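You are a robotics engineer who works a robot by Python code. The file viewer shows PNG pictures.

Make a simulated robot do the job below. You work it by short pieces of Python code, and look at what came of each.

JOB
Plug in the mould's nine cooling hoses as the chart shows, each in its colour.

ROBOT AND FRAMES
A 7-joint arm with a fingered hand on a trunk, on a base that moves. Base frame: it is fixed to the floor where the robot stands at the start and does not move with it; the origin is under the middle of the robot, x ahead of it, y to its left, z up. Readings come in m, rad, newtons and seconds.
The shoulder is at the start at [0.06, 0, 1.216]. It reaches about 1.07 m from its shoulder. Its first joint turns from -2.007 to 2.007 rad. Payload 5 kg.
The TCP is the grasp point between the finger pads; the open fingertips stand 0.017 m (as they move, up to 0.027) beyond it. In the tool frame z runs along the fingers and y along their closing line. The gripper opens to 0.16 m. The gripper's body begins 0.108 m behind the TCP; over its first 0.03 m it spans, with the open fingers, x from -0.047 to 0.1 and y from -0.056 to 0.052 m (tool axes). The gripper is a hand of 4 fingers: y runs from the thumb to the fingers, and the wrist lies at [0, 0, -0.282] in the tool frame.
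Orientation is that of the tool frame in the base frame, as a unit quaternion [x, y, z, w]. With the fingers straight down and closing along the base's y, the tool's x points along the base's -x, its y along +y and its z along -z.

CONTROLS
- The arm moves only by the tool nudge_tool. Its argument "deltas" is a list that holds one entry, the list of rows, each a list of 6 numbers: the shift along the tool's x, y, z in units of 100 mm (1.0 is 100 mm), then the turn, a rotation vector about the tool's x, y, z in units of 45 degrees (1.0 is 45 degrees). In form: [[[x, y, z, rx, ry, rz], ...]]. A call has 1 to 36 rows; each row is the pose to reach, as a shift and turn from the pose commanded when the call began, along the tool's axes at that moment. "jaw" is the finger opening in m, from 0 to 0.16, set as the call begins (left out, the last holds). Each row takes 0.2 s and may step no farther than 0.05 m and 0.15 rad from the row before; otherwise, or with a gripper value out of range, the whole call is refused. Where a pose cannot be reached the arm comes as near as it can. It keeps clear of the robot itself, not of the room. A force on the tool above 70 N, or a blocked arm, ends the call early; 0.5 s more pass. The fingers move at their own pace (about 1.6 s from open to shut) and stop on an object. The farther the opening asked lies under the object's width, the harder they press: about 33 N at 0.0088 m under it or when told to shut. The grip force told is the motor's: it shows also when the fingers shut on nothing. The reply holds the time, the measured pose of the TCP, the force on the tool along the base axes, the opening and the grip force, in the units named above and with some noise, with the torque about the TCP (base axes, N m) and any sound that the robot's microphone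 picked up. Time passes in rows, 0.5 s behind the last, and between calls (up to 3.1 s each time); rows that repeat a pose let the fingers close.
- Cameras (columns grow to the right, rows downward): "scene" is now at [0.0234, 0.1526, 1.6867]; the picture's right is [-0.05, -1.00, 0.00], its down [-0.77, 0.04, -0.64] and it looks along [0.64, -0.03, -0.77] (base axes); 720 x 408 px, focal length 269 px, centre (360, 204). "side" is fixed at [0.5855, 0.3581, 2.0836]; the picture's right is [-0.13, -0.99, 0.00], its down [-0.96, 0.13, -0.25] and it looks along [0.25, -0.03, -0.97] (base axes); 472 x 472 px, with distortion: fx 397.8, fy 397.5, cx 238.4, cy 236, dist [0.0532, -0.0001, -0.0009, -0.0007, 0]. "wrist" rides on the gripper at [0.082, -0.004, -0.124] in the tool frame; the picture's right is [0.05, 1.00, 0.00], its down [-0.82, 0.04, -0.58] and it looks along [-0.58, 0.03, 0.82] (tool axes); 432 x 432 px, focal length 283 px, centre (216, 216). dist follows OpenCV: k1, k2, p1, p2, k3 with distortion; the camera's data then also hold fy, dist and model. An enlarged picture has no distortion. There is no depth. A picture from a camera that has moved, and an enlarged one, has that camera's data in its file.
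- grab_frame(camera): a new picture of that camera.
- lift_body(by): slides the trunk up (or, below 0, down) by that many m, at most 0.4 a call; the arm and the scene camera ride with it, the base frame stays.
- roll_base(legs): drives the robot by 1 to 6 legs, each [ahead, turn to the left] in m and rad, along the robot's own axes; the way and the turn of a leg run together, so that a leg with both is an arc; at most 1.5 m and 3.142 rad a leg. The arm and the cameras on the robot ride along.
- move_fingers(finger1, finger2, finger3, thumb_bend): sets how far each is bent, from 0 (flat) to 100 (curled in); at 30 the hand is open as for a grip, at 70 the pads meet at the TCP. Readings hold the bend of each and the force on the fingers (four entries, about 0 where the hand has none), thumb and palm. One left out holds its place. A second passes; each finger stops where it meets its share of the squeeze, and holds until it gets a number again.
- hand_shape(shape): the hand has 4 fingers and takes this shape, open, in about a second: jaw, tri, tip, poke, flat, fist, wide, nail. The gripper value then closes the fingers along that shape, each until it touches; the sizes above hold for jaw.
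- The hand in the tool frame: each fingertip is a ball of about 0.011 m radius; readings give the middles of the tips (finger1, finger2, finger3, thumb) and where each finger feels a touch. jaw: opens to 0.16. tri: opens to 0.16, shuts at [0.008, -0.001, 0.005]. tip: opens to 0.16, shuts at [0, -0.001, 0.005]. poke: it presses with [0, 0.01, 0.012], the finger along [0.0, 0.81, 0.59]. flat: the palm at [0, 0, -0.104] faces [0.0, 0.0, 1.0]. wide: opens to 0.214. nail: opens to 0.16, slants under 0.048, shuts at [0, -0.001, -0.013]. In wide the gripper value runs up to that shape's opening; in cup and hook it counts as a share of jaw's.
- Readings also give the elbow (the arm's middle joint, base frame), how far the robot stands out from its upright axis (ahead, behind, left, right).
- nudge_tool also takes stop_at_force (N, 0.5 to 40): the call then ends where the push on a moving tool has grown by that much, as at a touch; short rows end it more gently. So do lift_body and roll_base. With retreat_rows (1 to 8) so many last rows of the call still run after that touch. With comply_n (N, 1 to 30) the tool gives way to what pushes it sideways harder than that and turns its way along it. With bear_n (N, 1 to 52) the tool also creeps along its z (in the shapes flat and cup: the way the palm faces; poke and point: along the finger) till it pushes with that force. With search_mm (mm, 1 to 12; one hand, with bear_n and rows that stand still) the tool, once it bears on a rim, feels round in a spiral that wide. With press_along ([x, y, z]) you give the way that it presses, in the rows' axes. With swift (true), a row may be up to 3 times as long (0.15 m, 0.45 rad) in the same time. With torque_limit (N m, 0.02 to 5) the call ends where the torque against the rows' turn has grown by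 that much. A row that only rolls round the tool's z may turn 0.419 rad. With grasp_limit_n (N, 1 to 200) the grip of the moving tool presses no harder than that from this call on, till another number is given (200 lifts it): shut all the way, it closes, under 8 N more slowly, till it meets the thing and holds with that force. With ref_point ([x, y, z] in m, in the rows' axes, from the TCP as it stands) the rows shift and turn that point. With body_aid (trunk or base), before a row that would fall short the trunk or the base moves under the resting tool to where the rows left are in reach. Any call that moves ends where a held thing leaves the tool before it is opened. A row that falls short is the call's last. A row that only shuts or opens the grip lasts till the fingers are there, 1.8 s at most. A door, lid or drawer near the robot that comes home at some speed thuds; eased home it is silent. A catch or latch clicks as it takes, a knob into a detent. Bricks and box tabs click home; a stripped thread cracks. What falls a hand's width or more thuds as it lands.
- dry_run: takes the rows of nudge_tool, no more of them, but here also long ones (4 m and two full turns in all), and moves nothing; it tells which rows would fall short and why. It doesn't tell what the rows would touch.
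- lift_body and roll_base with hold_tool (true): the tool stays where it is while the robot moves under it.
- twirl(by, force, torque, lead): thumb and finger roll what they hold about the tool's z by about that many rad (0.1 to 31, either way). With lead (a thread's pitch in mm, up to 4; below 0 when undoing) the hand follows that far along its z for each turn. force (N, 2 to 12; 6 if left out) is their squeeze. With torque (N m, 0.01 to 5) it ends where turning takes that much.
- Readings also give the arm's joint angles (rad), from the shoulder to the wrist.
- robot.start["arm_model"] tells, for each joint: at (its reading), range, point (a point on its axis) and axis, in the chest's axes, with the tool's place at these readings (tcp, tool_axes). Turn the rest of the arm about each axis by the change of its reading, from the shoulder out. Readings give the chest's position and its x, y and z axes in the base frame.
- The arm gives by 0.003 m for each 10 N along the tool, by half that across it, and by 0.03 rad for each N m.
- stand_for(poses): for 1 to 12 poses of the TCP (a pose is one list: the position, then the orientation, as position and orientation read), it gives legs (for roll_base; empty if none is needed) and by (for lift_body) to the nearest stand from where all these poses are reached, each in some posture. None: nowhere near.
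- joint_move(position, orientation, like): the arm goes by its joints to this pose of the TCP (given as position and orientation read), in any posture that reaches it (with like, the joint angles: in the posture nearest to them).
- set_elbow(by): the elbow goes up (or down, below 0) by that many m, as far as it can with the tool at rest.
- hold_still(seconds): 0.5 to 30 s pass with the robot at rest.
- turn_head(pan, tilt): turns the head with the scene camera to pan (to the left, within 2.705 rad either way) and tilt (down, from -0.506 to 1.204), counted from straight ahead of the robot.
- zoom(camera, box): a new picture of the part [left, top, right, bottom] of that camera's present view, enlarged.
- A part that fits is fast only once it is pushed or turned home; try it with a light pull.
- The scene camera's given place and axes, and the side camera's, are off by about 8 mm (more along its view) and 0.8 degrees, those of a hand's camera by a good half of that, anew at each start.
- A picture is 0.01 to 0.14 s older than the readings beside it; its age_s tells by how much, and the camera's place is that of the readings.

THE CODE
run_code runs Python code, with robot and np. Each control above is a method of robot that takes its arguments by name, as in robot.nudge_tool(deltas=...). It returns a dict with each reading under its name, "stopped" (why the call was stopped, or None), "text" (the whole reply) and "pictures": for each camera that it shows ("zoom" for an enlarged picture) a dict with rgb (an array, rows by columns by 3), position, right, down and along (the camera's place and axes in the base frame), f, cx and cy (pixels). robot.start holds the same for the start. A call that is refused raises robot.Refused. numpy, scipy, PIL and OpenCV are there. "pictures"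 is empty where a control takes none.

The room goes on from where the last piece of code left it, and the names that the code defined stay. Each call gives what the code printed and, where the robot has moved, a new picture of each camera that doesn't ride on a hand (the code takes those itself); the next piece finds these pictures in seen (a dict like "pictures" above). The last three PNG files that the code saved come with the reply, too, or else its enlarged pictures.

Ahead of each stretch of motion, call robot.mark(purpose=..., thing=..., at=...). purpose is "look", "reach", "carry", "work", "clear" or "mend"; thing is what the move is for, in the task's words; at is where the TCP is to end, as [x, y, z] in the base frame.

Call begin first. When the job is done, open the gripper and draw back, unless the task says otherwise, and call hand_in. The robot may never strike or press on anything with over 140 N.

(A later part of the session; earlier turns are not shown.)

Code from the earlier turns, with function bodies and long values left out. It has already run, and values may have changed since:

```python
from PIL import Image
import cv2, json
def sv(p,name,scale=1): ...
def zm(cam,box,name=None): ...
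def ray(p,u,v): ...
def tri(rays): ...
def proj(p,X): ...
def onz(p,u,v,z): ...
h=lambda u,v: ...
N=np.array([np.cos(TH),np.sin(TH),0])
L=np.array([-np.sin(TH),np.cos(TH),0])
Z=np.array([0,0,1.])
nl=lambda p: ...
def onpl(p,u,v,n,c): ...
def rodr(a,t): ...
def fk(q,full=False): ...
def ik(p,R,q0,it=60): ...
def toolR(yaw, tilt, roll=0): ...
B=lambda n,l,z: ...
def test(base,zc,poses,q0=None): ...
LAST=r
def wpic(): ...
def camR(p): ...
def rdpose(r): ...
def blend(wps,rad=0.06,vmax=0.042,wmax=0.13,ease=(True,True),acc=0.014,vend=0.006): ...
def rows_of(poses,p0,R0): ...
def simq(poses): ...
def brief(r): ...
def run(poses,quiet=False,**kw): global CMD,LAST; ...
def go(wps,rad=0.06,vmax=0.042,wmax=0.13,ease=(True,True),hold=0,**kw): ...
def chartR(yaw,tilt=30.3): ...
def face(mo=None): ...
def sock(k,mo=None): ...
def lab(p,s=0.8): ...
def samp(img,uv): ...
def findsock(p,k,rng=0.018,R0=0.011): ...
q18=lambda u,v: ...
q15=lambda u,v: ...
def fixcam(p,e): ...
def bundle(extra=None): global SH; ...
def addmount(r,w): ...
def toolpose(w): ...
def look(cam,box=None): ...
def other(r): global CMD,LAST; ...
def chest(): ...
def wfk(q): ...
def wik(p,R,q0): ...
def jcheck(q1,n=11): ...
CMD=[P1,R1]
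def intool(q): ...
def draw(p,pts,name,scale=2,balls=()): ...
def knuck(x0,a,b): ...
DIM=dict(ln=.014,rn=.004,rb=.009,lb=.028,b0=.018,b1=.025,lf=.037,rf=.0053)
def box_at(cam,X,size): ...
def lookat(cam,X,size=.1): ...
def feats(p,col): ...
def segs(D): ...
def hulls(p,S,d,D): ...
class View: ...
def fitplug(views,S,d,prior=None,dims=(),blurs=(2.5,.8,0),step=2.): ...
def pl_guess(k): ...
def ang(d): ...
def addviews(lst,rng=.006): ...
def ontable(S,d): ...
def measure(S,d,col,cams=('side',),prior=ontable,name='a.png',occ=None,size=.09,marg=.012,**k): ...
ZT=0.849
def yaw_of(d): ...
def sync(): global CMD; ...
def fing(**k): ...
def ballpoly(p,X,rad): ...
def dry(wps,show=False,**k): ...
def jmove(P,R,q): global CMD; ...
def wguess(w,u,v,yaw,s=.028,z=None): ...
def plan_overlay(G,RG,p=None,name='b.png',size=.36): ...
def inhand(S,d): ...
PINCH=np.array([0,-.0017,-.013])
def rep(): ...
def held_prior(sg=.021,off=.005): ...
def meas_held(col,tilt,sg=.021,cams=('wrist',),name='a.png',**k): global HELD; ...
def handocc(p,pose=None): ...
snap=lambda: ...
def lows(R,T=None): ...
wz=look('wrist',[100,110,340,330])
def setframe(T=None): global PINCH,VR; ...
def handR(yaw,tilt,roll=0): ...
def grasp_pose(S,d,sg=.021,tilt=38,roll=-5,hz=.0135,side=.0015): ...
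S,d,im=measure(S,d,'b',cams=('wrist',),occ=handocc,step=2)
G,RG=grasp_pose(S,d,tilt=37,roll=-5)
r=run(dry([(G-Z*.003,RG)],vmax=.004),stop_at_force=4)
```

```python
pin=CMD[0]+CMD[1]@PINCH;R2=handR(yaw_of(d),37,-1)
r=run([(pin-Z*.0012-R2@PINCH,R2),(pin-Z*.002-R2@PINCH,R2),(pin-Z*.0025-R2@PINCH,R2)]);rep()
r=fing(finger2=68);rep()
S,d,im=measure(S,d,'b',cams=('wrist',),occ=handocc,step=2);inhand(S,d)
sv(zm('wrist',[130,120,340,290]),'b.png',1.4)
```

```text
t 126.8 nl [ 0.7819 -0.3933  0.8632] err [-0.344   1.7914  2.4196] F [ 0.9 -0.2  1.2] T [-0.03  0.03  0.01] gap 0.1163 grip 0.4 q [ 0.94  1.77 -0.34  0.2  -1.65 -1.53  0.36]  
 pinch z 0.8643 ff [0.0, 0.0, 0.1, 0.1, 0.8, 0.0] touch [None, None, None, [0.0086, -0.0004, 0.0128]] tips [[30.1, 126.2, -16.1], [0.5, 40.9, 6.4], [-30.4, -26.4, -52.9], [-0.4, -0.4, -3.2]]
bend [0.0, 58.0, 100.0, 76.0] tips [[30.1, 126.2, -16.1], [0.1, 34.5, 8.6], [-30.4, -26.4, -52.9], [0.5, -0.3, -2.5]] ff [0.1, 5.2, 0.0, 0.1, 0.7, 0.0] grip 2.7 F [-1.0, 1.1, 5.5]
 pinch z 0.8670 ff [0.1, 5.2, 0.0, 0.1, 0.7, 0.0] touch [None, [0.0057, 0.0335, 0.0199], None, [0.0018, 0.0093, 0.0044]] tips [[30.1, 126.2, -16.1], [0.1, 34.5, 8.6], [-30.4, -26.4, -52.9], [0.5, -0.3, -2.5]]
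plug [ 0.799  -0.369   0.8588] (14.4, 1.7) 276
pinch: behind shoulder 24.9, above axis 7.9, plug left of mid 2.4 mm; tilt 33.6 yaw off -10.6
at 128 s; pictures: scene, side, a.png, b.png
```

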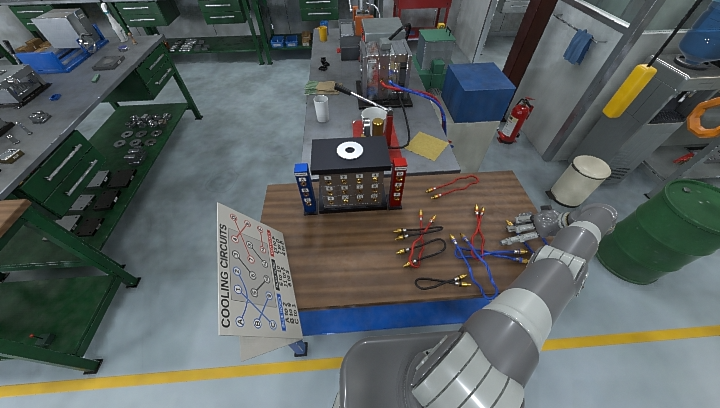

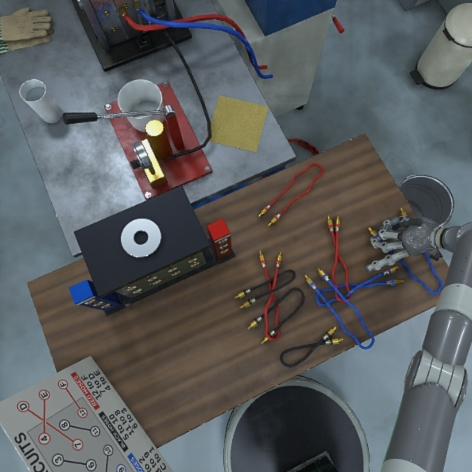

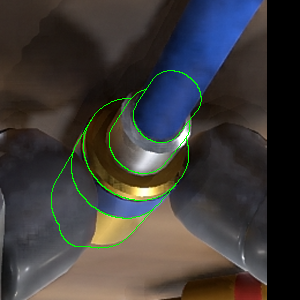

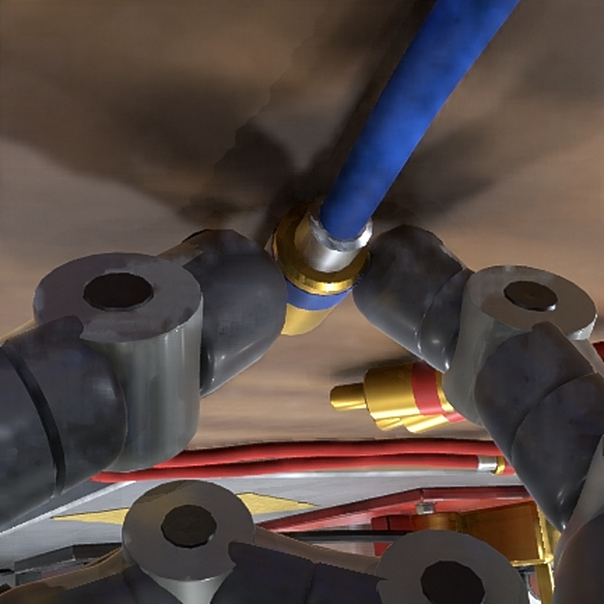

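```python
robot.mark(purpose='mend',thing='blue hose',at=(CMD[0]+Z*.04).tolist())
r=fing(finger2=53)
PINCH=np.array([0,-.0017,-.013]);b_=np.radians(3.3);VR=rodr(np.array([1.,0,0]),b_)
def grasp_pose(S,d,sg=.023,tilt=43,roll=3,hz=.015,side=0):
    R=handR(yaw_of(d),tilt,roll);P=S-d*sg-np.cross(Z,d)*side;P=np.array([P[0],P[1],ZT+hz]) if hz is not None else P
    return P-R@PINCH,R
G,RG=grasp_pose(S,d);print('hand roll',np.degrees(np.arcsin(RG[2,1])))
sync();r=run(dry([(CMD[0]+Z*.025,CMD[1]),(G+Z*.045,RG)],rad=.012,vmax=.02,show=True))
r=other(robot.hand_shape(shape='nail'))
robot.mark(purpose='reach',thing='blue hose',at=G.tolist())
r=run([tuple(CMD)],jaw=.028);rep()
sync();S,d,im=measure(S,d,'b',cams=('wrist',),occ=handocc,step=2)
G,RG=grasp_pose(S,d)
r=run(dry([(G+Z*.008,RG),(G-Z*.003,RG)],rad=.002,vmax=.005));rep()
sv(zm('wrist',[100,130,330,300]),'b.png',1.4)
```

```text
bend [0.0, 52.0, 100.0, 73.0] tips [[30.1, 126.2, -16.1], [-0.9, 44.5, 9.9], [-30.4, -26.4, -52.9], [0.4, -2.3, -3.4]] ff [0.1, 4.1, 0.0, 0.1, 0.1, 0.1] grip 2.2 F [-1.0, 0.2, 3.4]
hand roll 5.410522083003952
4 rows
[[ 0.91  1.67 -0.33  0.38 -1.64 -1.49  0.27  0.  ]
 [ 0.84  1.4  -0.27  0.97 -1.51 -1.23 -0.09  0.  ]]
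t 130.8 nl [ 0.7851 -0.3719  0.8993] err [ 0.5658 -2.2132 -0.4206] F [ 0.4 -0.6  0.4] T [-0.   -0.01  0.02] gap 0.1175 grip 0.1 q [ 0.86  1.39 -0.25  0.98 -1.54 -1.21 -0.1 ]  
t 134.6 nl [ 0.7851 -0.3719  0.8989] err [ 0.5658 -2.2132 -0.8206] F [0.4 1.1 0.4] T [-0.02  0.01  0.  ] gap 0.0299 grip 0.0 q [ 0.86  1.39 -0.25  0.98 -1.54 -1.22 -0.1 ]  
 pinch z 0.9073 ff [0.1, 0.0, 0.0, 0.0, 0.0, 0.1] touch None tips [[29.9, 124.6, -15.0], [0.3, 25.0, -11.1], [-29.5, 125.0, -15.8], [-0.3, -27.7, -13.9]]
plug [ 0.7979 -0.3711  0.8584] (16.4, 0.6) 201
t 137.1 nl [ 0.7844 -0.3739  0.8558] err [ 1.0158 -1.6407  4.0794] F [ 0.3 -0.8  6.8] T [ 0.05  0.15 -0.07] gap 0.0292 grip 0.1 q [ 0.87  1.52 -0.25  0.82 -1.54 -1.24 -0.06]  
 pinch z 0.8649 ff [1.9, 0.1, 0.0, 0.0, 5.2, 0.0] touch [[0.0359, 0.1257, -0.0105], None, None, [0.007, -0.028, -0.0032]] tips [[30.3, 124.9, -15.9], [0.3, 25.0, -11.1], [-29.5, 125.0, -15.8], [0.6, -26.4, -14.4]]
at 137 s; pictures: scene, side, a.png, b.png
```

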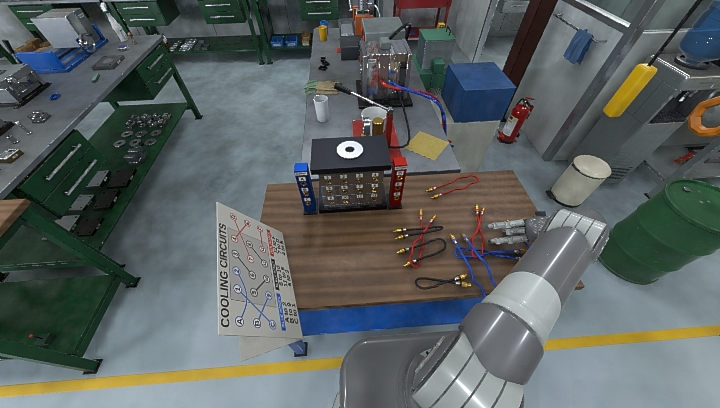

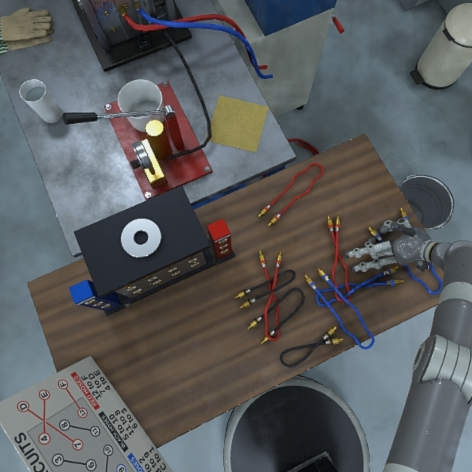

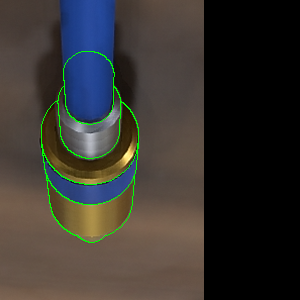

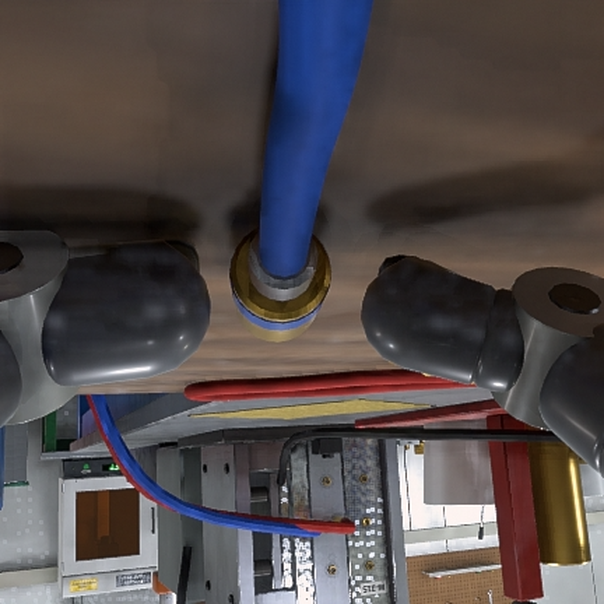

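```python
r=run([tuple(CMD)],jaw=0.0,grasp_limit_n=20);rep()
robot.mark(purpose='carry',thing='blue hose',at=(sock('9')-N*.025).tolist())
r=run(dry([(CMD[0]+Z*.025,CMD[1])],vmax=.008));rep()
S,d,im=meas_held('b',43,sg=.023)
sv(zm('wrist',[100,130,330,300]),'b.png',1.4)
```

```text
t 138.6 nl [ 0.7839 -0.3716  0.8548] err [0.4925 0.6322 3.0794] F [-0.6 -0.   5. ] T [0.37 0.27 0.03] gap 0.0113 grip 19.8 q [ 0.88  1.52 -0.25  0.81 -1.55 -1.25 -0.05]  
 pinch z 0.8643 ff [3.8, 15.3, 0.0, 0.0, 17.9, 0.0] touch [[0.0361, 0.1236, -0.0089], [-0.0008, 0.0062, -0.007], None, [-0.0002, -0.0129, -0.0075]] tips [[29.3, 125.2, -15.2], [-0.3, 13.3, -13.0], [-30.1, 113.6, -6.5], [0.3, -19.2, -15.1]]
t 139.9 nl [ 0.7837 -0.3725  0.8772] err [ 0.3095 -0.2546  0.4794] F [ 0.1  0.3 -0.6] T [ 0.03 -0.01 -0.01] gap 0.0096 grip 9.1 q [ 0.87  1.45 -0.26  0.89 -1.54 -1.24 -0.08]  
 pinch z 0.8863 ff [0.0, 7.6, 0.0, 0.2, 7.5, 0.0] touch [None, [0.0014, 0.0066, -0.0095], None, [0.0001, -0.0098, -0.0096]] tips [[29.6, 101.4, 1.0], [0.1, 14.8, -12.4], [-30.2, 94.1, 5.5], [-0.2, -19.8, -14.3]]
plug [ 0.7969 -0.3699  0.8813] (16.5, 1.9) 223
pinch: behind shoulder 21.2, above axis 6.0, plug left of mid 1.3 mm; tilt 41.1 yaw off -1.4
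at 140 s; pictures: scene, side, a.png, b.png
```

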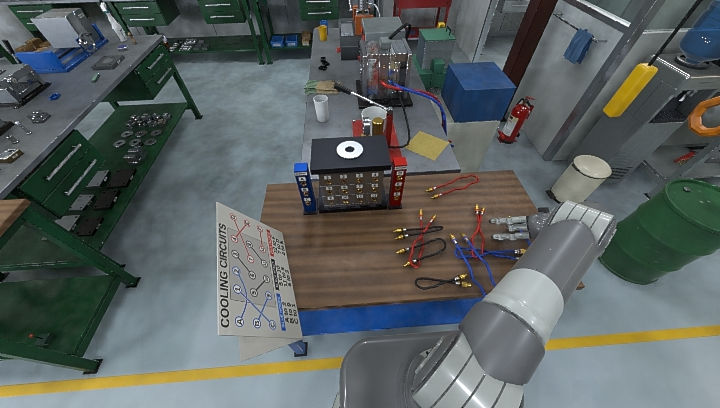

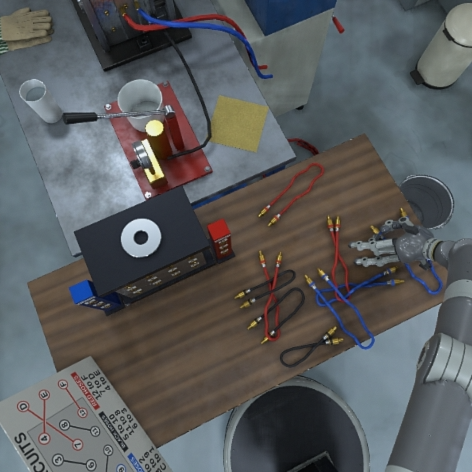

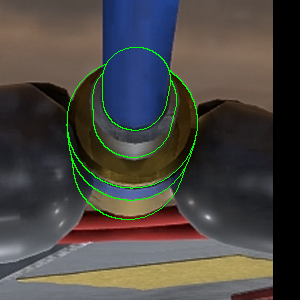

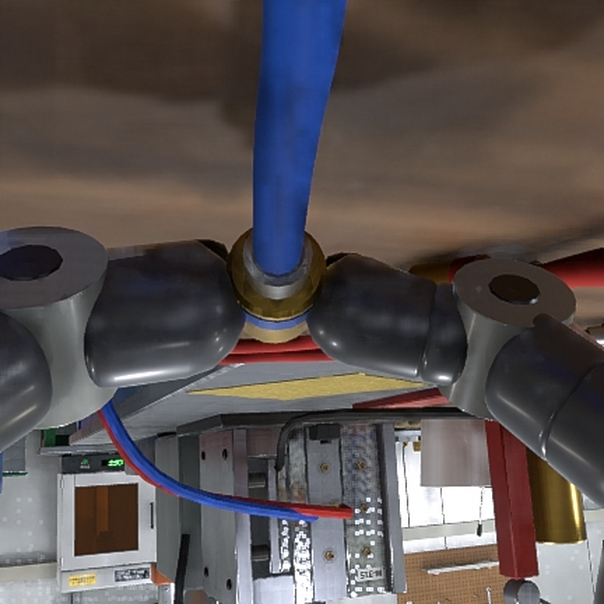

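```python
ims=[]
r=run([tuple(CMD)]*3,jaw=0.0,grasp_limit_n=22);rep();ims.append(meas_held('b',42,sg=.023)[2])
r=fing(finger1=0,finger3=0);rep();ims.append(meas_held('b',42,sg=.023)[2])
Image.fromarray(np.hstack(ims)).save('a.png')
```

```text
t 140.7 nl [ 0.7836 -0.3725  0.8771] err [ 0.2144 -0.2237  0.3794] F [ 0.3 -0.5 -1.3] T [ 0.04 -0.01  0.01] gap 0.0096 grip 9.9 q [ 0.87  1.46 -0.26  0.89 -1.54 -1.24 -0.08]  
 pinch z 0.8862 ff [0.0, 7.6, 0.0, 0.1, 7.5, 0.0] touch [None, [0.0011, 0.0059, -0.0084], None, [0.0015, -0.0103, -0.0097]] tips [[29.4, 94.2, 3.4], [0.1, 14.8, -12.4], [-30.0, 95.8, 5.5], [-0.2, -19.8, -14.3]]
plug [ 0.7963 -0.3699  0.8811] (16.8, 1.8) 226
pinch: behind shoulder 20.8, above axis 6.0, plug left of mid 1.4 mm; tilt 41.2 yaw off -1.2
bend [4.0, 73.0, 4.0, 57.0] tips [[29.6, 122.3, -13.5], [0.1, 14.8, -12.4], [-30.4, 121.9, -11.9], [-0.2, -19.8, -14.3]] ff [0.0, 7.8, 0.0, 0.0, 7.9, 0.1] grip 8.5 F [-0.6, 0.1, -1.5]
 pinch z 0.8862 ff [0.0, 7.8, 0.0, 0.0, 7.9, 0.1] touch [None, [0.0009, 0.0061, -0.0089], None, [0.001, -0.0102, -0.0106]] tips [[29.6, 122.3, -13.5], [0.1, 14.8, -12.4], [-30.4, 121.9, -11.9], [-0.2, -19.8, -14.3]]
plug [ 0.7957 -0.371   0.881 ] (15.5, 1.2) 229
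pinch: behind shoulder 20.0, above axis 5.9, plug left of mid 0.9 mm; tilt 41.6 yaw off -2.6
at 142 s; pictures: scene, side, a.png
```

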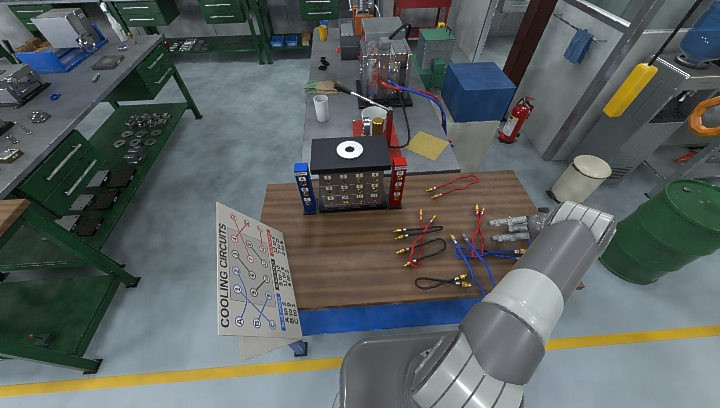

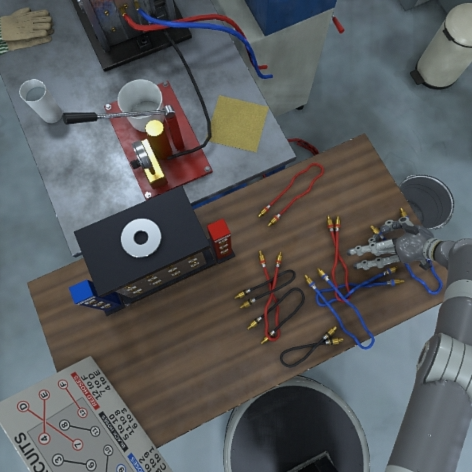

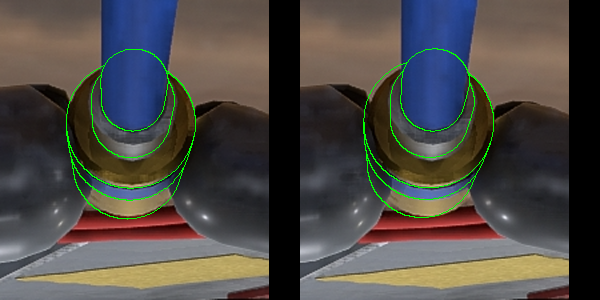

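```python
r=run(dry([(CMD[0]+Z*.09+L*.03,CMD[1])],vmax=.02));rep()
S,d,im=meas_held('b',42,sg=.021,step=4)
sv(lookat('side',B(.68,-.38,.88),.42),'b.png',1.5);sv(wpic(),'c.png',1.2)
```

```text
t 143.3 nl [ 0.7821 -0.3418  0.9677] err [-1.3784  0.4708  0.9794] F [-0.3  0.7 -1.7] T [-0.01 -0.02  0.  ] gap 0.1346 grip 6.3 q [ 0.8   1.19 -0.27  1.2  -1.53 -1.23 -0.12]  
 pinch z 0.9773 ff [0.0, 6.2, 0.0, 0.0, 6.5, 0.0] touch [None, [-0.0002, 0.0062, -0.003], None, [-0.0011, -0.0115, -0.0018]] tips [[30.1, 126.7, -16.2], [-0.4, 12.8, -12.1], [-29.7, 126.3, -15.9], [-0.2, -19.8, -14.3]]
plug [ 0.7942 -0.3389  0.9725] (11.0, -8.1) 241
pinch: behind shoulder 19.5, above axis 2.4, plug left of mid 5.1 mm; tilt 49.9 yaw off -7.9
at 144 s; pictures: scene, side, a.png, b.png, c.png
```

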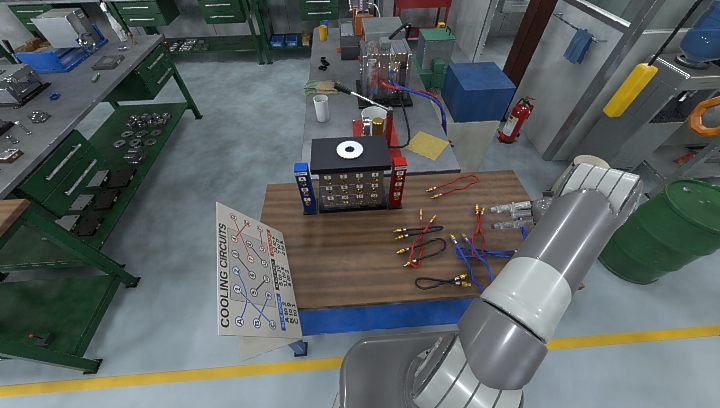

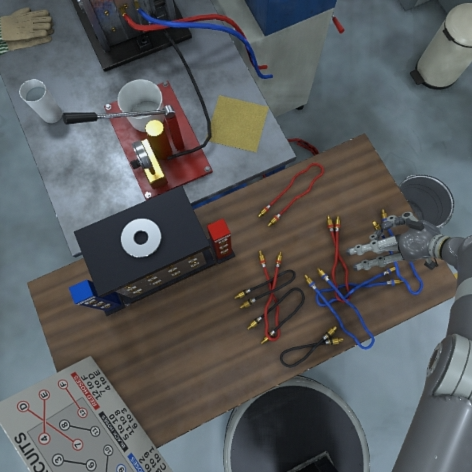

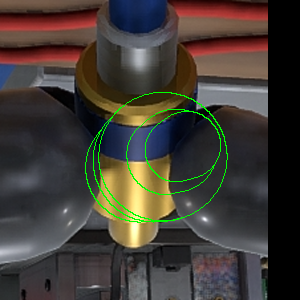

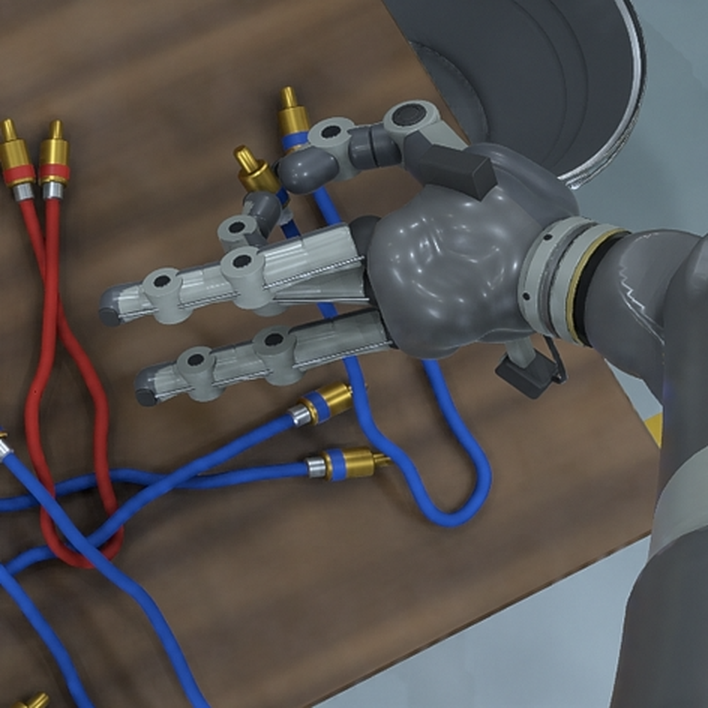

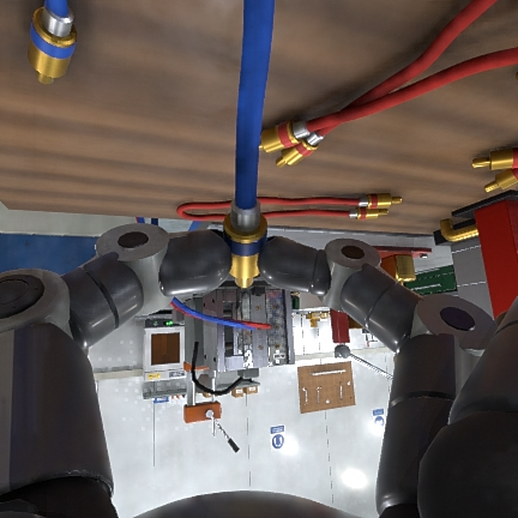

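```python
robot.mark(purpose='mend',thing='blue hose',at=G.tolist())
r=run(dry([(G+Z*.012+L*.005,RG),(G+Z*.0+L*.005,RG)],vmax=.02,rad=.004));rep()
ims=[zm('wrist',[130,130,300,300])['rgb']]
r=run([tuple(CMD)]*2,jaw=.028);rep()
ims.append(zm('wrist',[130,130,300,300])['rgb'])
S,d,im=measure(B(.797,-.366,.858),d*0+B(np.cos(.28),np.sin(.28),0),'b',cams=('wrist',),occ=handocc,step=3);inhand(S,d)
Image.fromarray(np.hstack(ims)).save('b.png')
```

```text
t 145.9 nl [ 0.7841 -0.3665  0.8587] err [0.6752 0.725  3.9794] F [0.7 1.8 6.5] T [-0.03  0.01  0.  ] gap 0.1345 grip 8.5 q [ 0.86  1.5  -0.26  0.87 -1.52 -1.23 -0.1 ]  
 pinch z 0.8675 ff [0.1, 9.4, 0.0, 0.0, 7.7, 0.0] touch [None, [0.0031, 0.0068, -0.0039], None, [0.0011, -0.0107, -0.0042]] tips [[29.7, 127.2, -16.9], [-0.4, 12.8, -12.1], [-29.7, 126.3, -15.9], [-0.2, -19.8, -14.3]]
t 147.3 nl [ 0.7827 -0.3668  0.8564] err [-0.7774  0.461   1.6794] F [-0.9  0.2  2.3] T [ 0.05  0.06 -0.02] gap 0.0281 grip 0.1 q [ 0.86  1.5  -0.26  0.87 -1.52 -1.23 -0.1 ]  
 pinch z 0.8649 ff [0.8, 0.0, 0.0, 0.0, 1.6, 0.0] touch [[0.0365, 0.1257, -0.0088], None, None, [0.0084, -0.0299, -0.0013]] tips [[30.5, 125.8, -16.5], [0.4, 23.6, -11.4], [-29.9, 125.5, -14.9], [0.4, -28.4, -13.7]]
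plug [ 0.8009 -0.3649  0.8583] (16.0, 0.7) 276
pinch: behind shoulder 26.3, above axis 6.4, plug left of mid 0.6 mm; tilt 42.1 yaw off -2.0
at 147 s; pictures: scene, side, a.png, b.png
```

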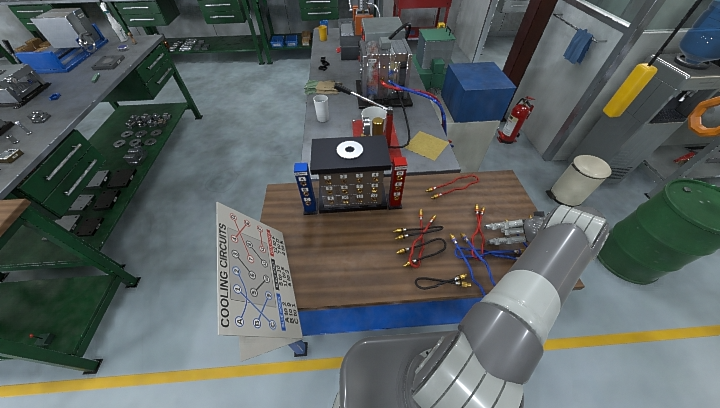

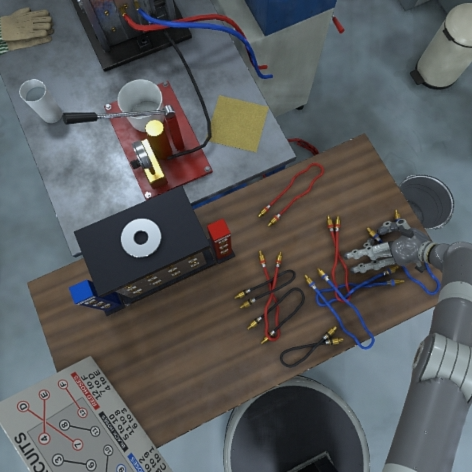

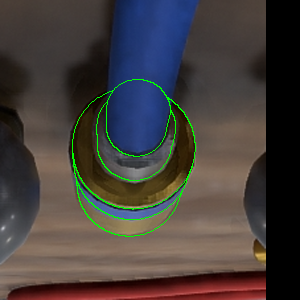

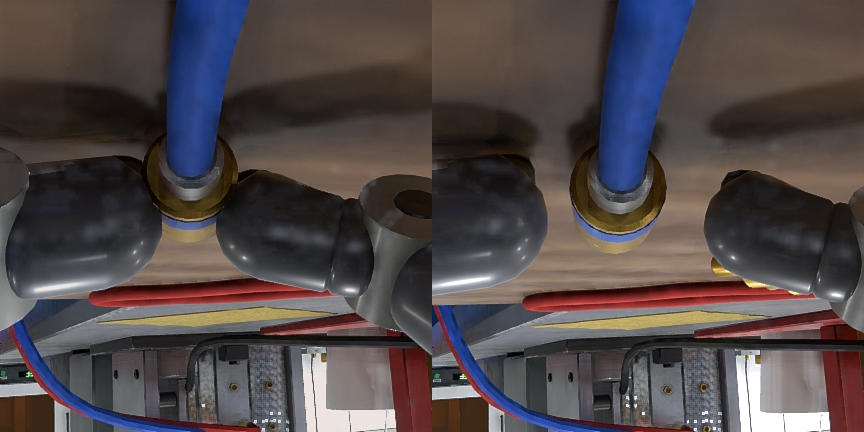

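```python
def handocc(p,pose=None):
    P,R=pose or toolpose(wpic());T=np.array(LAST['fingertips']);out=[]
    def cap(a,ra,b,rb):
        A,B_=P+R@a,P+R@b
        if min((A-p['position'])@p['along'],(B_-p['position'])@p['along'])>.03: out.append(cv2.convexHull(np.vstack([ballpoly(p,A,ra),ballpoly(p,B_,rb)]).astype(np.float32))[:,0])
    for i,sgn,r0,r1 in [(1,1,.0102,.012),(3,-1,.0135,.015)]:
        t=T[i];k=t+(np.array([0,sgn*.023,-.008]) if t[2]<-.006 else np.array([0,sgn*.02,-.016]));m=k+np.array([0,sgn*.014,-.036])
        cap(t,r0,k,r1);cap(k,r1,m,r1+.003)
    if p['cam']!='wrist':
        for i in (0,2): cap(T[i],.012,np.array([T[i][0],.04,-.105]),.016)
        cap(np.array([0,-.02,-.14]),.05,np.array([0,.02,-.14]),.05)
    return out
S,d,im=measure(S,d,'b',cams=('wrist','side'),occ=handocc,step=2);inhand(S,d)
G,RG=grasp_pose(S,d,sg=.022,tilt=42,roll=2.5)
sync();r=run([(G+Z*.001,RG),(G-Z*.002,RG),(G-Z*.004,RG)]);rep()
r=run([tuple(CMD)],jaw=0.0,grasp_limit_n=8);rep()
robot.mark(purpose='carry',thing='blue hose',at=(sock('9')-N*.025).tolist())
r=run(dry([(G+Z*.02,RG)],vmax=.008));rep()
r=run([tuple(CMD)]*3,jaw=0.0,grasp_limit_n=25);rep()
S,d,im2=meas_held('b',42,sg=.022)
Image.fromarray(np.hstack([im,im2])).save('a.png')
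```

```text
plug [ 0.7972 -0.3657  0.8585] (16.4, -0.4) 335
pinch: behind shoulder 22.6, above axis 5.7, plug left of mid 0.7 mm; tilt 43.2 yaw off -1.7
t 148.4 nl [ 0.7835 -0.3661  0.8552] err [-0.0235  0.6313  4.6564] F [-0.9  0.8 11.8] T [0.52 0.45 0.05] gap 0.0292 grip 0.0 q [ 0.85  1.5  -0.28  0.86 -1.53 -1.23 -0.09]  
 pinch z 0.8648 ff [6.0, 0.1, 0.1, 0.0, 5.2, 0.0] touch [[0.0355, 0.1252, -0.0105], None, None, [0.007, -0.0289, -0.0038]] tips [[29.5, 125.3, -15.6], [0.4, 23.6, -11.4], [-29.9, 125.5, -14.9], [0.1, -27.6, -14.1]]
t 149.7 nl [ 0.7841 -0.3666  0.8555] err [0.5496 0.1297 4.9564] F [ 0.6 -1.5  9.2] T [0.53 0.44 0.08] gap 0.0118 grip 8.0 q [ 0.85  1.51 -0.28  0.84 -1.54 -1.24 -0.07]  
 pinch z 0.8639 ff [6.0, 4.3, 0.0, 0.0, 8.8, 0.0] touch [[0.0362, 0.1246, -0.0101], [0.001, 0.0046, -0.011], None, [0.0035, -0.0179, -0.0072]] tips [[29.5, 125.3, -15.6], [0.4, 13.9, -12.2], [-29.4, 117.7, -9.7], [0.5, -21.3, -14.2]]
t 151.0 nl [ 0.7848 -0.366   0.8741] err [ 1.2723  0.736  -0.4436] F [-0.3 -0.3 -0.9] T [0.03 0.02 0.  ] gap 0.01 grip 3.8 q [ 0.84  1.44 -0.28  0.92 -1.53 -1.23 -0.11]  
 pinch z 0.8831 ff [0.0, 2.8, 0.0, 0.0, 2.9, 0.1] touch [None, [0.002, 0.0044, -0.0094], None, [0.0019, -0.0121, -0.0109]] tips [[29.8, 104.4, -1.0], [0.7, 13.8, -11.3], [-30.5, 110.5, -3.0], [-0.3, -20.9, -14.3]]
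t 151.8 nl [ 0.7846 -0.3663  0.8743] err [ 1.0845  0.4816 -0.2436] F [-0.2 -0.3 -0.2] T [0.04 0.02 0.01] gap 0.0084 grip 10.8 q [ 0.84  1.45 -0.28  0.92 -1.53 -1.23 -0.1 ]  
 pinch z 0.8834 ff [0.3, 9.2, 0.0, 0.1, 9.3, 0.0] touch [[0.0364, 0.098, 0.0102], [0.0008, 0.006, -0.0095], None, [0.0002, -0.0109, -0.0081]] tips [[30.9, 98.3, 2.9], [-0.1, 13.4, -11.0], [-30.4, 104.5, -0.5], [0.0, -19.7, -14.1]]
plug [ 0.797  -0.3661  0.8792] (15.9, 4.4) 210
pinch: behind shoulder 19.0, above axis 5.2, plug left of mid 1.3 mm; tilt 37.6 yaw off -2.7
at 152 s; pictures: scene, side, a.png
```

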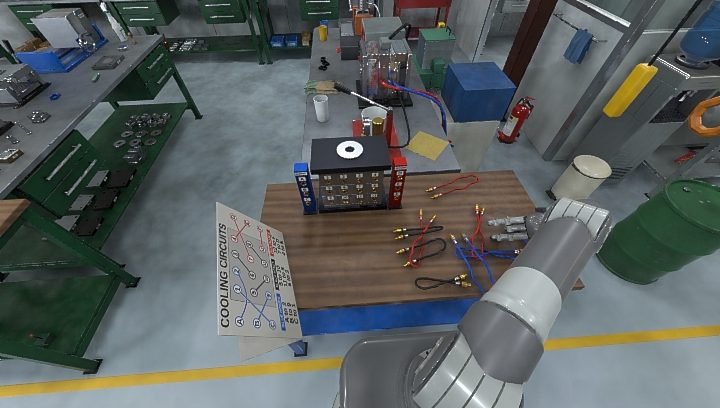

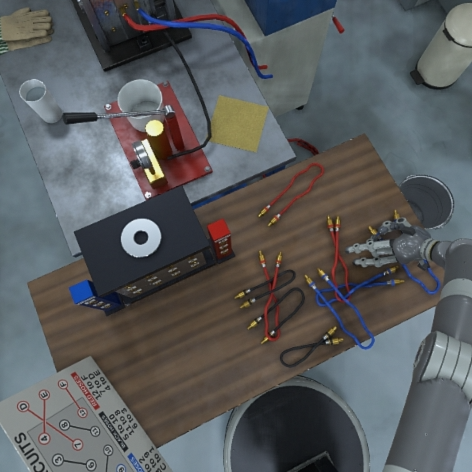

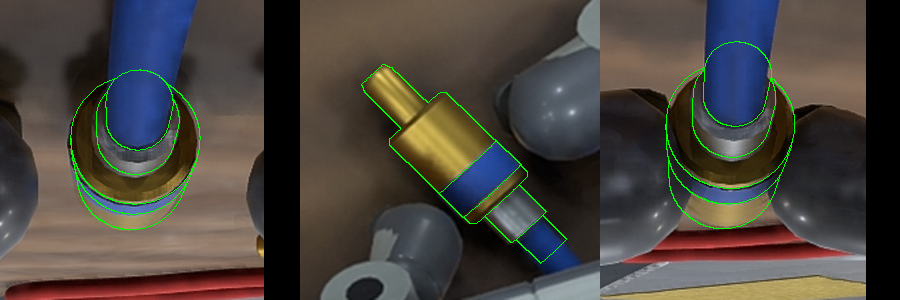

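```python
ims=[]
r=run([tuple(CMD)]*3);rep()
r=fing(finger1=0,finger3=0,finger2=90);rep();ims.append(meas_held('b',38,sg=.022)[2])
r=other(robot.hold_still(seconds=1.5));rep();ims.append(meas_held('b',38,sg=.022)[2])
Image.fromarray(np.hstack(ims)).save('a.png')
```

```text
t 152.7 nl [ 0.7845 -0.3661  0.8745] err [ 0.9252  0.6385 -0.0436] F [-0.2 -0.   0.1] T [ 0.07  0.05 -0.01] gap 0.007 grip 25.0 q [ 0.84  1.45 -0.28  0.92 -1.53 -1.23 -0.1 ]  
 pinch z 0.8835 ff [0.7, 21.1, 0.0, 0.0, 21.1, 0.0] touch [[0.0372, 0.0965, 0.0109], [-0.0018, 0.0062, -0.0053], None, [-0.0021, -0.0108, -0.0053]] tips [[30.6, 95.9, 3.0], [-0.1, 13.4, -11.0], [-30.3, 107.9, -0.7], [-0.3, -19.6, -13.4]]
bend [3.0, 73.0, 14.0, 93.0] tips [[29.8, 121.0, -11.5], [-0.5, 11.3, -7.6], [-30.3, 107.9, -0.7], [0.4, -7.6, -19.8]] ff [0.1, 0.0, 0.0, 0.0, 0.1, 0.0] grip 0.0 F [0.4, 0.1, 0.3]
 pinch z 0.8834 ff [0.1, 0.0, 0.0, 0.0, 0.1, 0.0] touch None tips [[29.8, 121.0, -11.5], [-0.5, 11.3, -7.6], [-30.3, 107.9, -0.7], [0.4, -7.6, -19.8]]
plug [ 0.7995 -0.3688  0.8755] (20.5, -13.1) 181
pinch: behind shoulder 22.9, above axis 5.5, plug left of mid -6.6 mm; tilt 55.4 yaw off 0.4
 pinch z 0.8834 ff [0.0, 0.0, 0.0, 0.0, 0.1, 0.0] touch None tips [[30.0, 125.9, -16.4], [-0.5, 11.3, -7.6], [-30.3, 107.9, -0.7], [0.4, -7.6, -19.8]]
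plug [ 0.7998 -0.3684  0.8755] (21.2, -12.9) 182
pinch: behind shoulder 23.2, above axis 5.6, plug left of mid -6.5 mm; tilt 55.2 yaw off 1.0
at 155 s; pictures: scene, side, a.png
```

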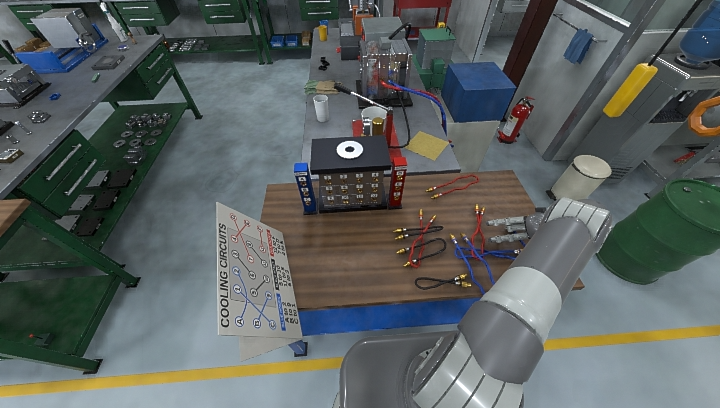

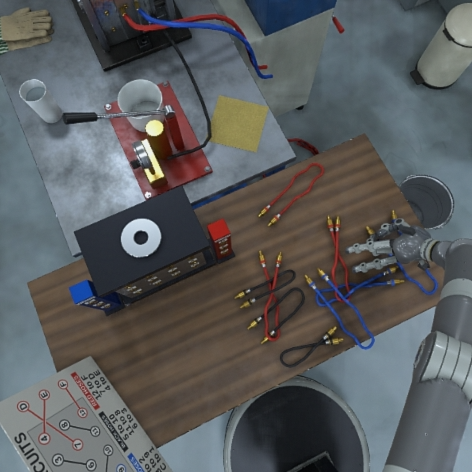

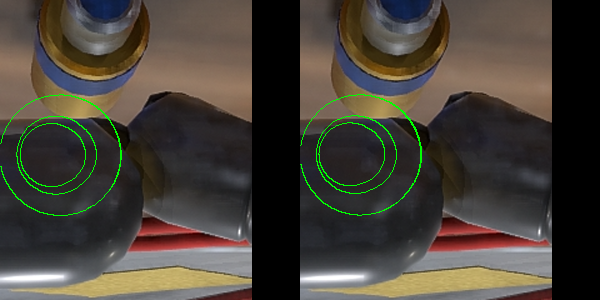

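```python
robot.mark(purpose='mend',thing='blue hose',at=G.tolist())
r=run([tuple(CMD)]*2,jaw=.028);rep();sync()
S,d,im=measure(B(.797,-.37,.858),B(np.cos(.28),np.sin(.28),0),'b',cams=('wrist','side'),occ=handocc,step=4,marg=.016,blurs=(4,2,.8,0));inhand(S,d)
sv(zm('wrist',[100,100,330,300]),'b.png',1.)
```

```text
t 156.7 nl [ 0.7845 -0.3663  0.8743] err [ 0.9894  0.5125 -0.2436] F [0.4 0.3 0.8] T [-0.02  0.02  0.02] gap 0.0272 grip 0.1 q [ 0.84  1.44 -0.28  0.92 -1.53 -1.23 -0.1 ]  
 pinch z 0.8834 ff [0.1, 0.0, 0.0, 0.0, 0.1, 0.1] touch None tips [[30.4, 123.1, -14.8], [0.4, 23.3, -11.9], [-29.5, 122.3, -13.2], [0.0, -27.1, -14.3]]
plug [ 0.8025 -0.3642  0.8592] (13.5, 0.1) 458
pinch: behind shoulder 25.7, above axis 24.3, plug left of mid 0.5 mm; tilt 41.4 yaw off -5.4
at 157 s; pictures: scene, side, a.png, b.png
```

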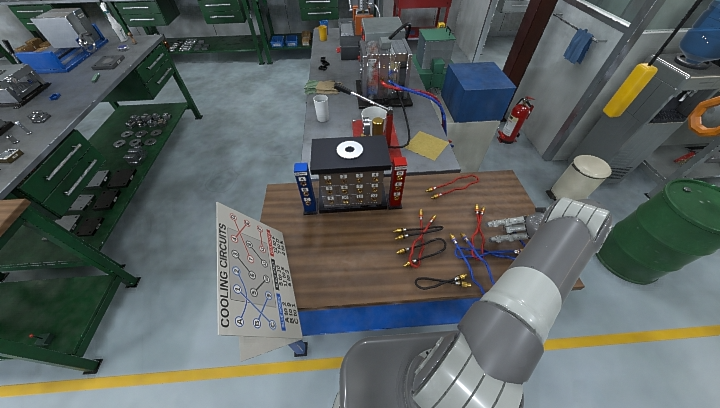

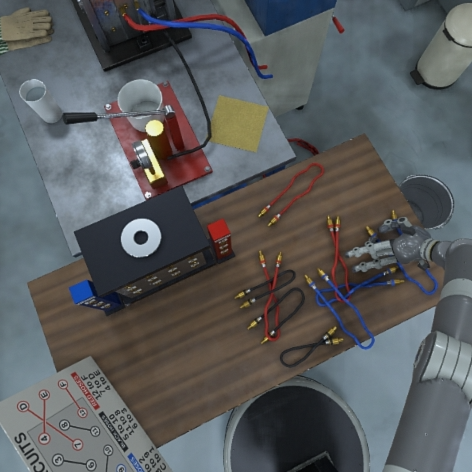

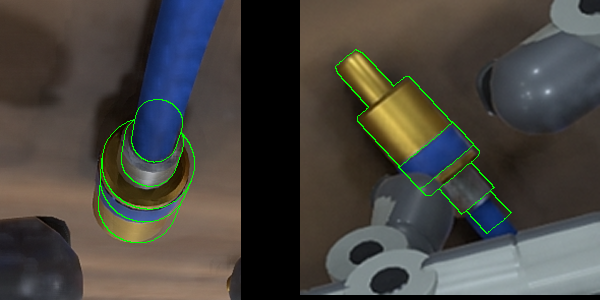

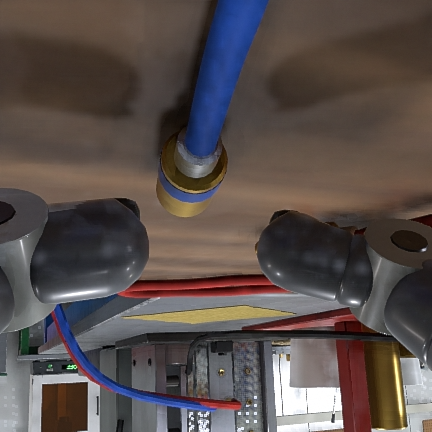

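```python
def pick(S,d,col,tilt=43,roll=2.7,sg=.0225,press=.003,first=11,final=25,lift=.012,hz=.015,side=0):
    global G,RG
    G,RG=grasp_pose(S,d,sg=sg,tilt=tilt,roll=roll,hz=hz,side=side)
    r=run(dry([(G+Z*.008,RG),(G-Z*press,RG)],rad=.002,vmax=.007));rep()
    pz=(np.array(r['position'])+rdpose(r)[1]@PINCH)[2]
    if pz>ZT+hz+.0028: print('TOO HIGH',pz);return False
    return close(col,tilt,sg,first,final,lift)
def close(col,tilt=43,sg=.0225,first=11,final=25,lift=.012):
    r=run([tuple(CMD)],jaw=0.0,grasp_limit_n=first,quiet=True);rep()
    if r['finger_gap']<.007 or r['finger_gap']>.017: print('BAD GAP',r['finger_gap']);return False
    r=run(blend([tuple(CMD),(G+Z*lift,RG)],vmax=.008),quiet=True)
    if r['stopped']: return False
    r=run([tuple(CMD)]*5,jaw=0.0,grasp_limit_n=final,quiet=True)
    if r['finger forces'][1]<.7*final and not r['stopped']: r=run([tuple(CMD)]*2,quiet=True)
    rep()
    if r['stopped'] or r['finger forces'][1]<.6*final: print('WEAK');return False
    r=other(robot.move_fingers(finger1=0,finger3=0));rep();return True
robot.mark(purpose='reach',thing='blue hose',at=G.tolist())
ok=pick(S,d,'b');print(ok)
S,d,im=meas_held('b',42,sg=.0225,cams=('wrist','side'))
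```

```text
t 157.9 nl [ 0.7879 -0.3645  0.8577] err [-0.5702  0.0724  5.9946] F [ 2.2 -0.5  7. ] T [ 0.15  0.16 -0.07] gap 0.0276 grip 0.0 q [ 0.84  1.48 -0.27  0.92 -1.49 -1.18 -0.12]  
 pinch z 0.8654 ff [2.4, 0.1, 0.1, 0.0, 5.1, 0.1] touch [[0.0365, 0.1256, -0.0093], None, None, [0.0066, -0.0289, -0.0035]] tips [[30.4, 125.5, -15.1], [0.4, 23.3, -11.9], [-29.8, 122.9, -13.1], [-0.2, -26.0, -14.0]]
TOO HIGH 0.8670100907108923
False
plug [ 0.8023 -0.3639  0.8595] (14.3, -0.1) 331
pinch: behind shoulder 23.3, above axis 5.8, plug left of mid 0.5 mm; tilt 42.8 yaw off -1.1
at 158 s; pictures: scene, side, a.png
```

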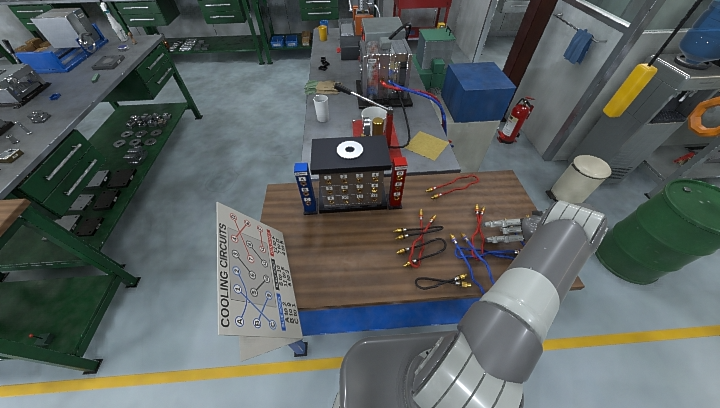

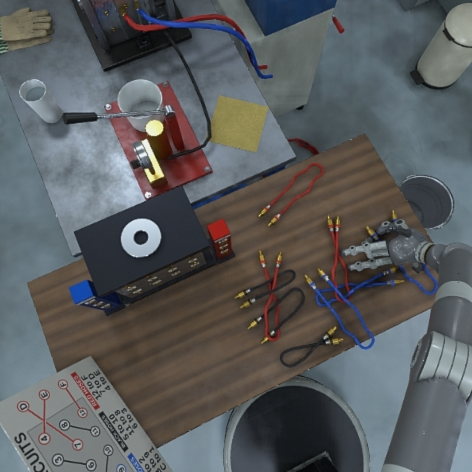

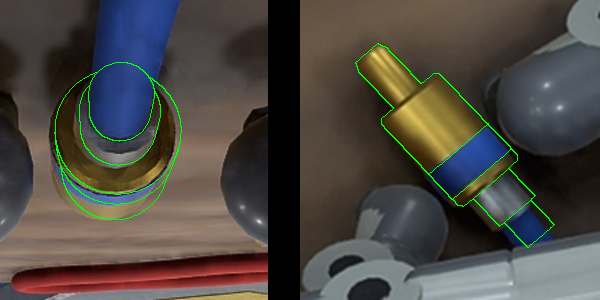

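```python
robot.mark(purpose='carry',thing='blue hose',at=(sock('9')-N*.025).tolist())
ok=close('b');print(ok)
S,d,im=meas_held('b',42,sg=.0225,cams=('wrist','side'))
```

```text
pinch z 0.8646 ff [4.4, 8.5, 0.1, 0.0, 11.8, 0.1] touch [[0.0359, 0.1233, -0.0086], [0.0001, 0.0066, -0.0087], None, [0.0023, -0.0145, -0.007]] tips [[30.3, 123.4, -15.0], [0.2, 13.2, -12.4], [-30.1, 109.3, -2.5], [0.6, -19.9, -14.7]]
 pinch z 0.8785 ff [4.4, 21.3, 0.0, 0.1, 21.1, 0.0] touch [[0.0358, 0.1019, 0.0067], [-0.0008, 0.0057, -0.0046], None, [-0.0022, -0.011, -0.0065]] tips [[29.1, 102.4, 1.0], [0.1, 12.5, -10.8], [-30.1, 95.0, 3.9], [0.3, -20.6, -14.2]]
 pinch z 0.8760 ff [0.0, 21.3, 0.1, 0.0, 21.2, 0.1] touch [None, [-0.0011, 0.0059, -0.0047], None, [-0.0022, -0.0111, -0.0066]] tips [[29.3, 125.5, -16.1], [0.1, 12.5, -10.8], [-30.1, 122.0, -13.4], [0.3, -20.6, -14.2]]
True
plug [ 0.802  -0.362   0.8708] (15.2, 2.3) 279
pinch: behind shoulder 23.8, above axis 5.5, plug left of mid 3.1 mm; tilt 40.6 yaw off -0.1
at 163 s; pictures: scene, side, a.png
```

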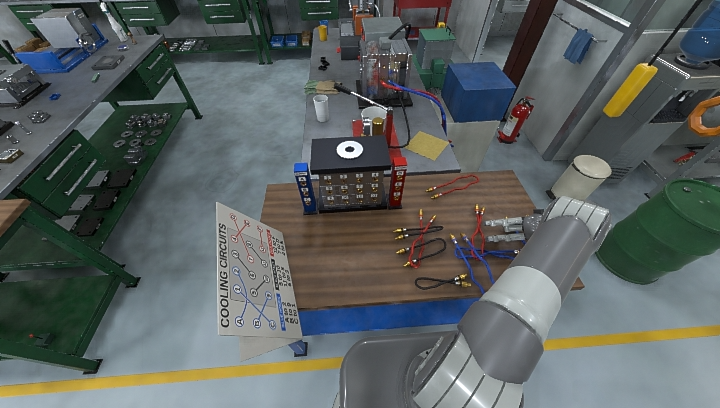

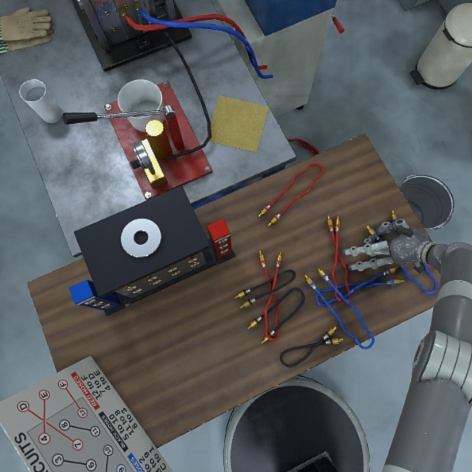

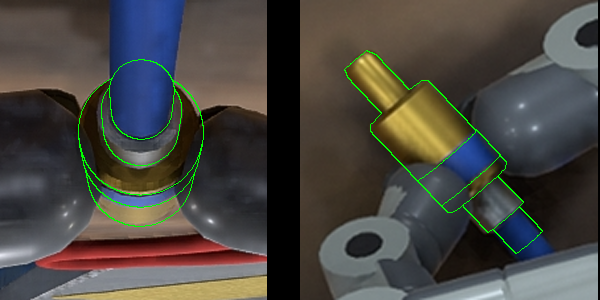

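```python
def meas_held(col,tilt=None,sg=.0225,cams=('wrist',),name='a.png',scan=True,**k):
    global HELD
    pr,P,R,m=held_prior(sg)
    def mk(t,off=.0053):
        t=np.radians(t);d=R@np.array([-np.cos(t),0,np.sin(t)]);dn=R@np.array([np.sin(t),0,np.cos(t)]);return m+d*sg+dn*off,d
    S,d=mk(tilt)
    vs=[View(lookat(c,S-d*.012,.09),col,S,d,occ=(),marg=.016) for c in cams]
    vs=[View(v.p,col,S,d,occ=handocc(v.p,(P,R)),marg=.016) for v in vs]
    if scan:
        c=[(sum(v.cost(*mk(t,o),DIM,.8) for v in vs),t,o) for t in np.arange(tilt-40,tilt+10,4) for o in (.003,.0055,.008)];_,t,o=min(c);S,d=mk(t,o)
    S,d,D,f=fitplug(vs,S,d,prior=pr,blurs=(1.2,.5,0),step=1.5);im=np.hstack([v.show(S,d) for v in vs])
    if name: Image.fromarray(im).save(name)
    print('plug',nl(S),ang(d),round(f));inhand(S,d);HELD=(R.T@(S-P),R.T@d);return S,d,im
r=run(dry([(CMD[0]+Z*.10+L*.02,CMD[1])],vmax=.02));rep()
S,d,im=meas_held('b',41)
sv(lookat('side',B(.68,-.38,.88),.42),'b.png',1.3);sv(wpic(),'c.png',1.)
```

```text
t 164.5 nl [ 0.787  -0.3444  0.9666] err [-1.5132  0.1462 -0.1054] F [-0.4  0.5 -0.3] T [ 0.   -0.02  0.02] gap 0.1341 grip 20.9 q [ 0.8   1.18 -0.26  1.22 -1.53 -1.18 -0.13]  
 pinch z 0.9753 ff [0.0, 21.1, 0.0, 0.0, 20.9, 0.1] touch [None, [-0.0008, 0.0058, -0.0046], None, [-0.0014, -0.0109, -0.0047]] tips [[29.3, 125.5, -16.1], [0.1, 12.5, -10.8], [-30.1, 125.8, -15.8], [0.3, -20.6, -14.2]]
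plug [ 0.8015 -0.3434  0.9709] (13.0, 4.7) 281
pinch: behind shoulder 22.5, above axis 5.6, plug left of mid 2.4 mm; tilt 38.1 yaw off -2.0
at 165 s; pictures: scene, side, a.png, b.png, c.png
```

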